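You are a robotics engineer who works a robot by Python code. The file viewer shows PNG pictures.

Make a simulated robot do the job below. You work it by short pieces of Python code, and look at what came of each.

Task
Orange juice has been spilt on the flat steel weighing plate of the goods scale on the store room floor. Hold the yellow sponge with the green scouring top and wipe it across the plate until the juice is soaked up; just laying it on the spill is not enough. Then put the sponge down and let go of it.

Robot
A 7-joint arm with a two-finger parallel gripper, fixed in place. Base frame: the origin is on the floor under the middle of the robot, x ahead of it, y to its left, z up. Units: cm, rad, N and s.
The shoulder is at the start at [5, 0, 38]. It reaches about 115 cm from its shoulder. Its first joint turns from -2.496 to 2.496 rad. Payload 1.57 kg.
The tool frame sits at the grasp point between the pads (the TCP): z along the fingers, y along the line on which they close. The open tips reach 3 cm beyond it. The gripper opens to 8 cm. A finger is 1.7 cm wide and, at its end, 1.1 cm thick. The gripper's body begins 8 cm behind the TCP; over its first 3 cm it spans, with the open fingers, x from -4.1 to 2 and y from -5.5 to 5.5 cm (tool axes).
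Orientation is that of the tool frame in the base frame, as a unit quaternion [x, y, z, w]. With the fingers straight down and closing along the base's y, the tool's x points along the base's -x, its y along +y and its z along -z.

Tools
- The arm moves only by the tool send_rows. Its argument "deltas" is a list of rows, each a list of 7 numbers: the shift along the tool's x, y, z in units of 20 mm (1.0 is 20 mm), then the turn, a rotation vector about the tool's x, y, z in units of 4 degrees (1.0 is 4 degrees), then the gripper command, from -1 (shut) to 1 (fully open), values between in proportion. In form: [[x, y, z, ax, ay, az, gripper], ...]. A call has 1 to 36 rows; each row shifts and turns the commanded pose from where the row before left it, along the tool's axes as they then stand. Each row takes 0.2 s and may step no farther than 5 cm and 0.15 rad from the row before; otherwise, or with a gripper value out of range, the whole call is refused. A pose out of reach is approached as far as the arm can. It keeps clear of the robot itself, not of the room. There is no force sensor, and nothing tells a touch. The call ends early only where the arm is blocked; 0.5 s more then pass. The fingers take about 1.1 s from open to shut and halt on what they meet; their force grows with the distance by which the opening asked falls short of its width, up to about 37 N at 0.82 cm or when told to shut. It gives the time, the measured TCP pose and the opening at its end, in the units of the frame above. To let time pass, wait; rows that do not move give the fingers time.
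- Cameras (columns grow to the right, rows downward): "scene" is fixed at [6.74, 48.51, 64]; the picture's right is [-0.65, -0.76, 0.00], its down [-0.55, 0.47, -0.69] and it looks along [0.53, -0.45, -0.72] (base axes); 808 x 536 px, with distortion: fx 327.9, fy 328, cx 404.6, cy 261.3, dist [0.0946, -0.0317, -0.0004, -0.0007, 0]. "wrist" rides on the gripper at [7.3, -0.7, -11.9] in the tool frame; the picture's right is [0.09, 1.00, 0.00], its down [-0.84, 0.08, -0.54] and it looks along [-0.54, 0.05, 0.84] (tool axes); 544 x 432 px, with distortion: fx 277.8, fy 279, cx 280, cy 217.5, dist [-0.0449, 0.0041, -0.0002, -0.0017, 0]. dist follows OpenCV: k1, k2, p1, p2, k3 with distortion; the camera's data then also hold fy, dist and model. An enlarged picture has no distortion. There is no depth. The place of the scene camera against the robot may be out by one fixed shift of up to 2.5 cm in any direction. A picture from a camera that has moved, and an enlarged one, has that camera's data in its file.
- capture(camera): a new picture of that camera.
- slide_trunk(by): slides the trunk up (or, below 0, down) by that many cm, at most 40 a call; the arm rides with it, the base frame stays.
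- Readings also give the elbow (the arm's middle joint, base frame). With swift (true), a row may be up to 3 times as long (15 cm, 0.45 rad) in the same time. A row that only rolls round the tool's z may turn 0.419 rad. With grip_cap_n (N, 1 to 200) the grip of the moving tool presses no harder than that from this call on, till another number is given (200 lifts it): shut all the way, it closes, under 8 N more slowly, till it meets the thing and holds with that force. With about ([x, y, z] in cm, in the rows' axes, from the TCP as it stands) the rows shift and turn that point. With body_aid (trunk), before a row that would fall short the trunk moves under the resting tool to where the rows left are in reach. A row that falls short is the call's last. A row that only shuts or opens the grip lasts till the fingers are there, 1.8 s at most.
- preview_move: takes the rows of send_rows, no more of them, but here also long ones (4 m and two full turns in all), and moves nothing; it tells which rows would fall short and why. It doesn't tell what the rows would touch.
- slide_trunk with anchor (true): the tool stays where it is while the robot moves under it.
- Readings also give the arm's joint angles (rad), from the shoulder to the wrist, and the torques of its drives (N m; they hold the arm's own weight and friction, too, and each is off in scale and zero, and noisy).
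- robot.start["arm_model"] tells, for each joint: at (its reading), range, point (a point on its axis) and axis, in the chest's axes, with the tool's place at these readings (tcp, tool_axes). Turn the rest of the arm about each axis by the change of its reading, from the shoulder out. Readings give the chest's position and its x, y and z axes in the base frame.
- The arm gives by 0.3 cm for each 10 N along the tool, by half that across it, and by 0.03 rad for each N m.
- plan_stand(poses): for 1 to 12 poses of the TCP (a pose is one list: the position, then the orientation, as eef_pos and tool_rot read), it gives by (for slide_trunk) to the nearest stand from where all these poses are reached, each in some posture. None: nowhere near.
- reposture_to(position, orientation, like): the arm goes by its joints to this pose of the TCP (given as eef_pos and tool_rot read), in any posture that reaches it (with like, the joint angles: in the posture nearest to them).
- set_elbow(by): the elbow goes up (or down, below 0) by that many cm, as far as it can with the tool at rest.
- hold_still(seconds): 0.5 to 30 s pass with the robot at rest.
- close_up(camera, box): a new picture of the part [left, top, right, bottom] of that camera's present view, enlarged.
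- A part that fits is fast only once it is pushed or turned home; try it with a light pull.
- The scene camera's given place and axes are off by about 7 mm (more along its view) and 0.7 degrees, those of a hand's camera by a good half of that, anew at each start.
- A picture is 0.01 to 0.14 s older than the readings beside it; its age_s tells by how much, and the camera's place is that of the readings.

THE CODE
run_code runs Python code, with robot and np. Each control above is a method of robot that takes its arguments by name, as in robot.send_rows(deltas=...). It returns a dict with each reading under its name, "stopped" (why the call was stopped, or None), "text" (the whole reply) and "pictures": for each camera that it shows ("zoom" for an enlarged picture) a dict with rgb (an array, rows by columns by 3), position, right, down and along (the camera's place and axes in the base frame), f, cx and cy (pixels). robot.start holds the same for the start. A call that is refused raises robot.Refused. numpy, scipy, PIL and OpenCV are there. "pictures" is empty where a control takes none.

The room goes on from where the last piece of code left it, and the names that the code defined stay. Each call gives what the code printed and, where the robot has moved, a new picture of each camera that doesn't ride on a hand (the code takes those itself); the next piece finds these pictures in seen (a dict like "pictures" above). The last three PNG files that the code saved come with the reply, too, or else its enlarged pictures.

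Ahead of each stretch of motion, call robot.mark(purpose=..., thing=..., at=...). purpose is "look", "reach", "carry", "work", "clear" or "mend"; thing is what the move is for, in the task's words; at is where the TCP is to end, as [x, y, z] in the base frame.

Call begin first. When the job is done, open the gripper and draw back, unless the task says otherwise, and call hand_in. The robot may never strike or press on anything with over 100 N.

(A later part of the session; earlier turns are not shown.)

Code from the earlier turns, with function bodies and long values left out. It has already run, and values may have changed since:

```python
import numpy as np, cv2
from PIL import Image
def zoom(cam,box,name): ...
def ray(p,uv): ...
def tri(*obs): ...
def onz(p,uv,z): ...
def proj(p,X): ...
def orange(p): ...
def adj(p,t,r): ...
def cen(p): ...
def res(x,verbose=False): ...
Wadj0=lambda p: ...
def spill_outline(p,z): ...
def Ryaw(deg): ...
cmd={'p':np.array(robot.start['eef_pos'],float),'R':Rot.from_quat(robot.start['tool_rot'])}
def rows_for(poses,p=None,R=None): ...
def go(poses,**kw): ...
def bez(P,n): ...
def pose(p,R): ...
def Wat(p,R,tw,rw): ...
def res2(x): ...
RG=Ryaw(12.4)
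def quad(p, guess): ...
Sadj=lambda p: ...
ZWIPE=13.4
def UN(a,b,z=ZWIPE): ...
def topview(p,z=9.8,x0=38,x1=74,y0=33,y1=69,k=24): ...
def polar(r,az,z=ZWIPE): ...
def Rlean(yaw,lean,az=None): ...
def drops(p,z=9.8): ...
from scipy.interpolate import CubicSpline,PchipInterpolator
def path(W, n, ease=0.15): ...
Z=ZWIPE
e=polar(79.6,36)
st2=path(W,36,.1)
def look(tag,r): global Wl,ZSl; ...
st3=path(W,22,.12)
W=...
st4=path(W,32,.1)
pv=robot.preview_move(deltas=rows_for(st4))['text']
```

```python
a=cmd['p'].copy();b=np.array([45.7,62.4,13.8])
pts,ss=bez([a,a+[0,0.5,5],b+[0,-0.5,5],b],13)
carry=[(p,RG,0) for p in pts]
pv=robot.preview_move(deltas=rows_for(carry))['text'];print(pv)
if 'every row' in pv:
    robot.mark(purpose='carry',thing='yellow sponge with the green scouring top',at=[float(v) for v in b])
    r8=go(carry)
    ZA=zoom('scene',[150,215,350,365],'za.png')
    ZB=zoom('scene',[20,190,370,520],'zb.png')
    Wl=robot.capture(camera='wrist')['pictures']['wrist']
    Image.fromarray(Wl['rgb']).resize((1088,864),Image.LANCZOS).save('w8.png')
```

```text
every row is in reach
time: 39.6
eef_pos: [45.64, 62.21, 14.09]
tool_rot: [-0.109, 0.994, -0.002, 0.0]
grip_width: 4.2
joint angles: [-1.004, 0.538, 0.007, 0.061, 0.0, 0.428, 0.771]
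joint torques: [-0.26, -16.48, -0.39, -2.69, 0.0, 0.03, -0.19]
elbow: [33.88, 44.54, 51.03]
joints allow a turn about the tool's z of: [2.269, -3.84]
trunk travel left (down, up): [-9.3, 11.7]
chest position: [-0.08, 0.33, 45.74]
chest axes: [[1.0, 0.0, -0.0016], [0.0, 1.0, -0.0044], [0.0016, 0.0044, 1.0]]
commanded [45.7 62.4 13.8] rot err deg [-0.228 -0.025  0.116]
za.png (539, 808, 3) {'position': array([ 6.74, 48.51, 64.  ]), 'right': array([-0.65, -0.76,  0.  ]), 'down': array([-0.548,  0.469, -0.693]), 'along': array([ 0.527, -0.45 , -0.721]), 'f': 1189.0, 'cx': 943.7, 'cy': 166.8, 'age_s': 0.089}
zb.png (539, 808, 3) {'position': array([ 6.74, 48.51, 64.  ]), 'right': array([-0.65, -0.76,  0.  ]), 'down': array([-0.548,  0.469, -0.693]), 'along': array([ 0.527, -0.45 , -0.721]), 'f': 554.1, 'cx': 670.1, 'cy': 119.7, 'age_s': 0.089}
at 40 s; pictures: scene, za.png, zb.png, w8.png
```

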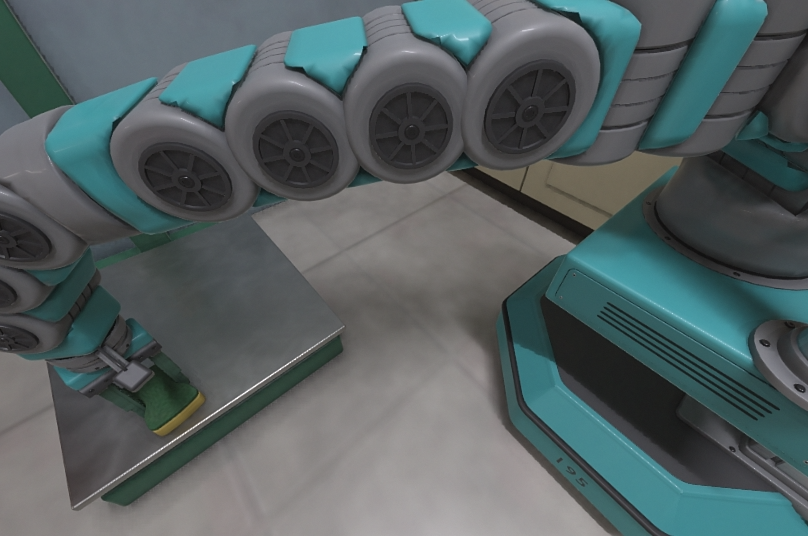

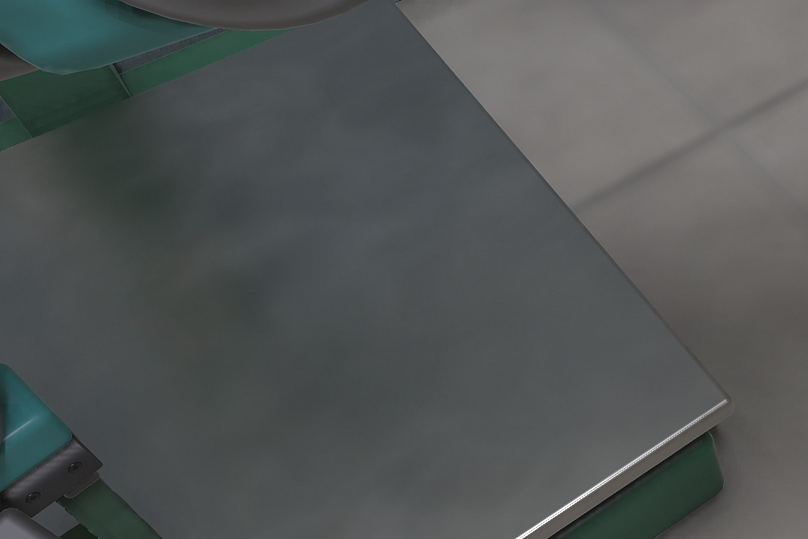

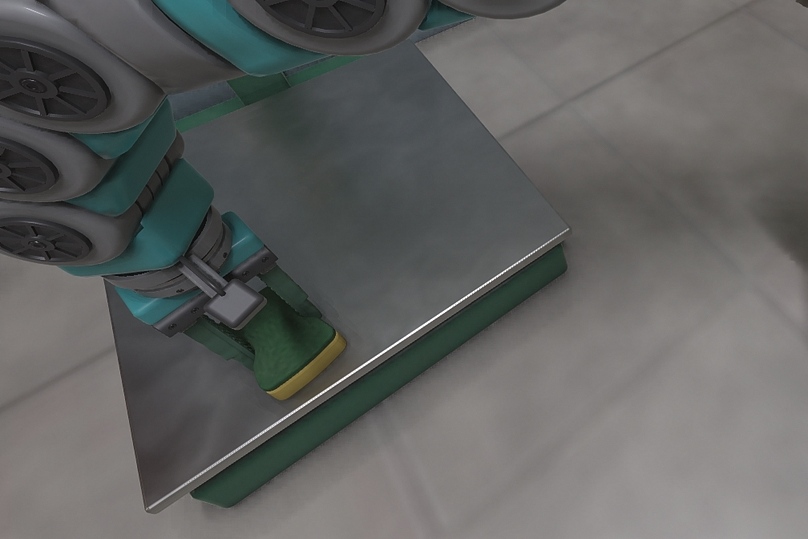

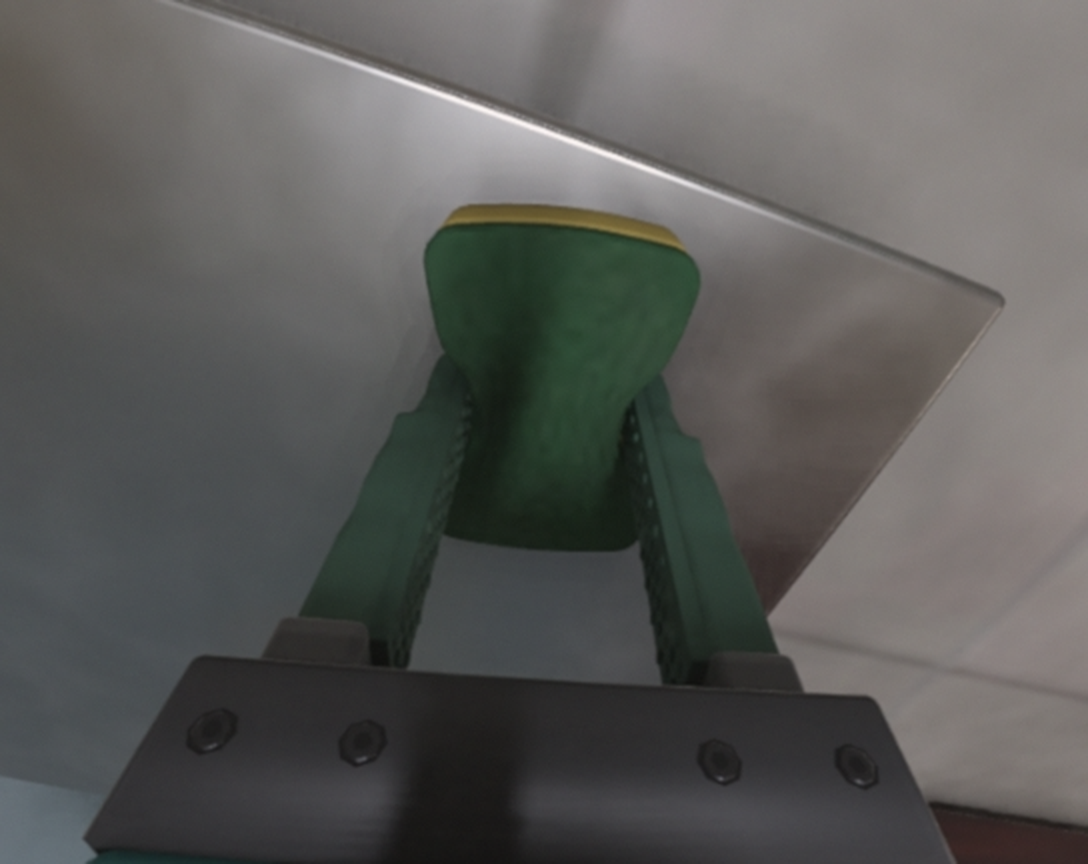

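```python
a=cmd['p'].copy();b=a+[0,0,16]
pts,ss=bez([a,b],9)
out=[(a,RG,1)]+[(p,RG,1) for p in pts]
pv=robot.preview_move(deltas=rows_for(out))['text'];print(pv)
if 'every row' in pv:
    robot.mark(purpose='clear',thing='yellow sponge with the green scouring top',at=[float(v) for v in b])
    r9=go(out)
    ZB=zoom('scene',[20,190,370,520],'zb.png')
    Wl=robot.capture(camera='wrist')['pictures']['wrist']
    Image.fromarray(Wl['rgb']).resize((1088,864),Image.LANCZOS).save('w9.png')
    Image.fromarray(topview(Sadj(ZB))).save('t9.png')
```

```text
every row is in reach
time: 42.8
eef_pos: [45.69, 62.36, 30.02]
tool_rot: [-0.108, 0.994, -0.002, 0.0]
grip_width: 8.0
joint angles: [-0.983, 0.45, -0.007, 0.072, 0.002, 0.499, 0.778]
joint torques: [-0.11, -17.17, 0.48, -3.47, -0.18, 0.0, -0.15]
elbow: [33.06, 42.89, 62.88]
joints allow a turn about the tool's z of: [2.269, -3.84]
trunk travel left (down, up): [-9.3, 11.7]
chest position: [-0.08, 0.33, 45.73]
chest axes: [[1.0, 0.0, -0.0016], [0.0, 1.0, -0.0044], [0.0016, 0.0044, 1.0]]
commanded [45.7 62.4 29.8] rot err deg [-0.228 -0.025  0.002]
zb.png (539, 808, 3) {'position': array([ 6.74, 48.51, 64.  ]), 'right': array([-0.65, -0.76,  0.  ]), 'down': array([-0.548,  0.469, -0.693]), 'along': array([ 0.527, -0.45 , -0.721]), 'f': 554.1, 'cx': 670.1, 'cy': 119.7, 'age_s': 0.074}
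at 43 s; pictures: scene, zb.png, w9.png, t9.png
```

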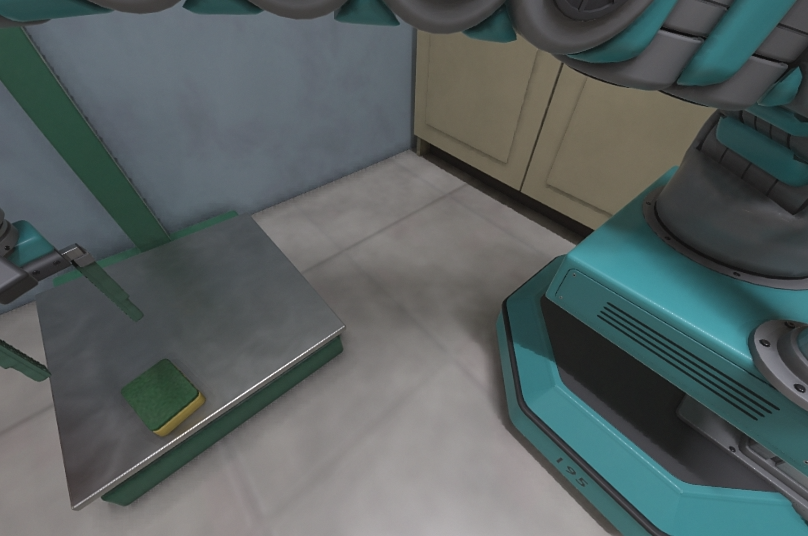

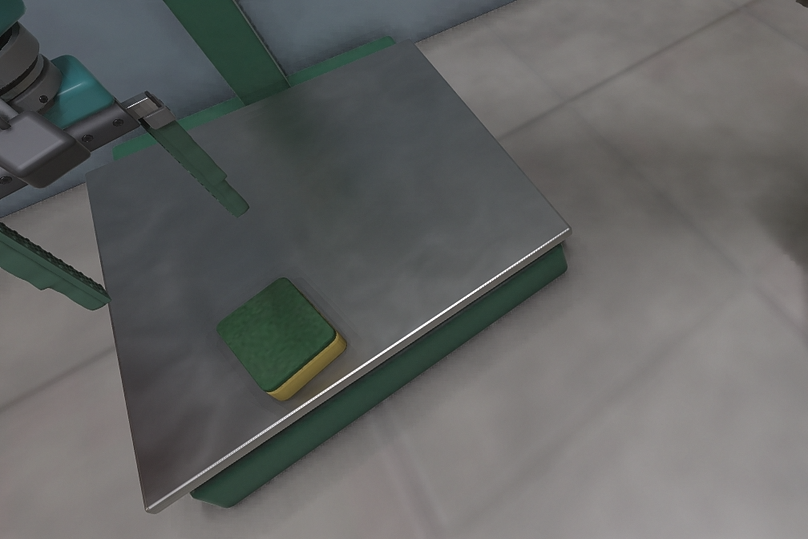

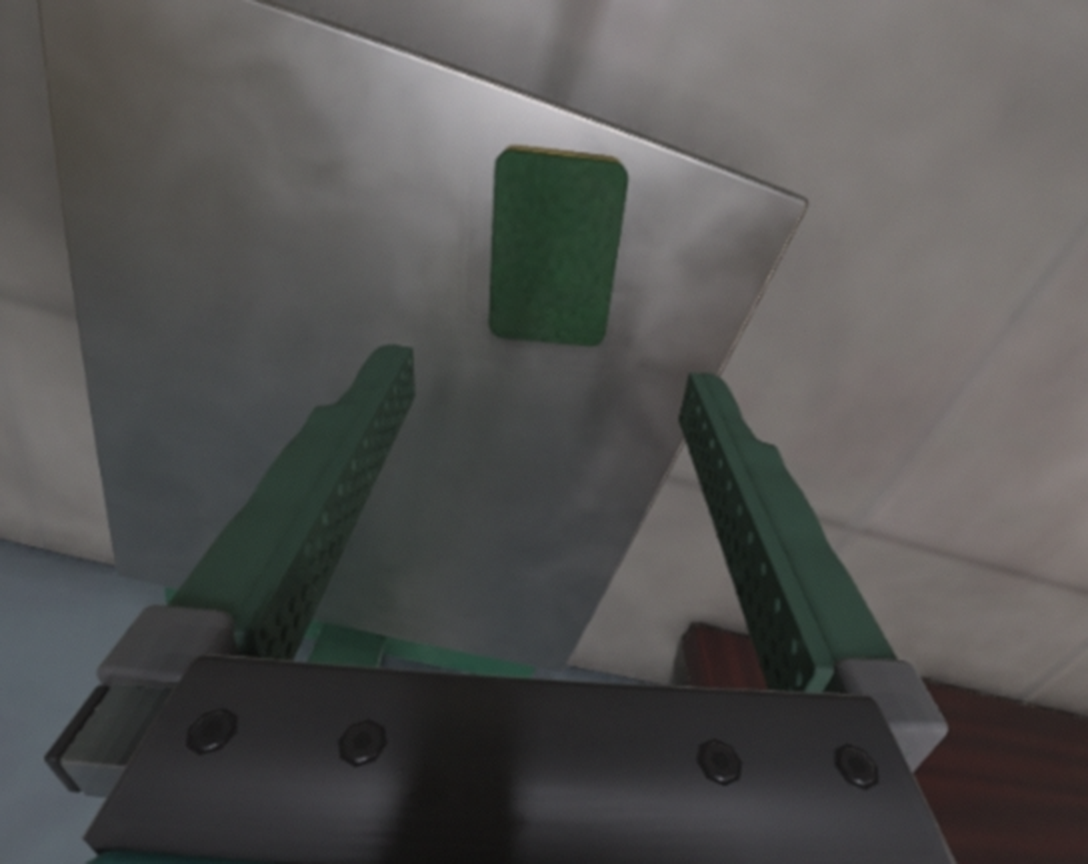

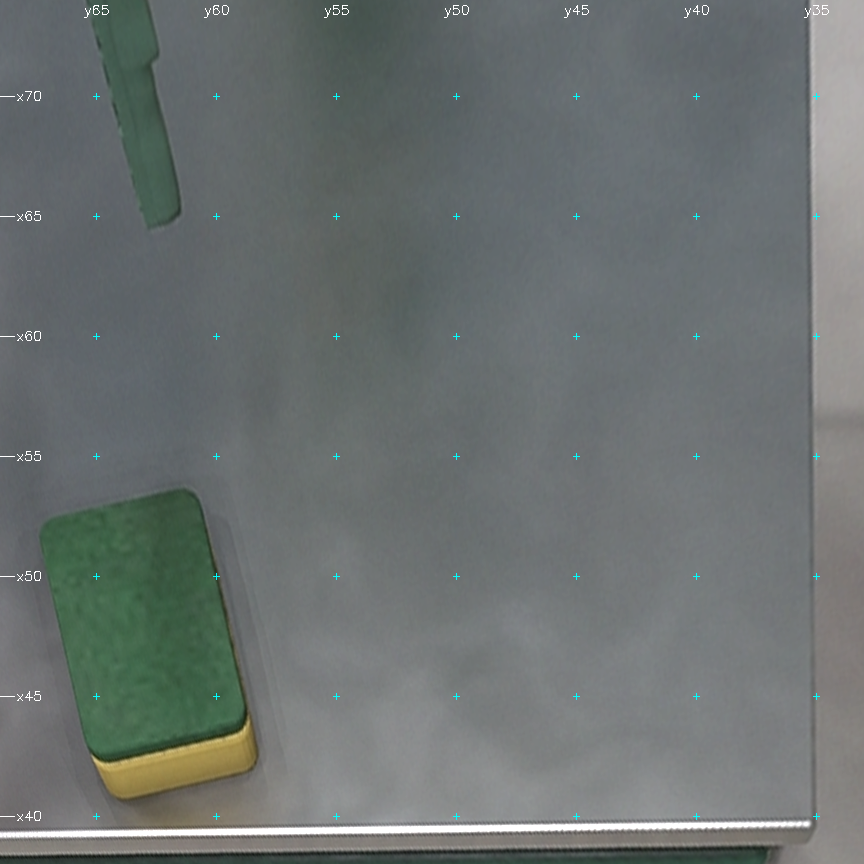

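Request:
hand_in()

```text
Handed in.
```

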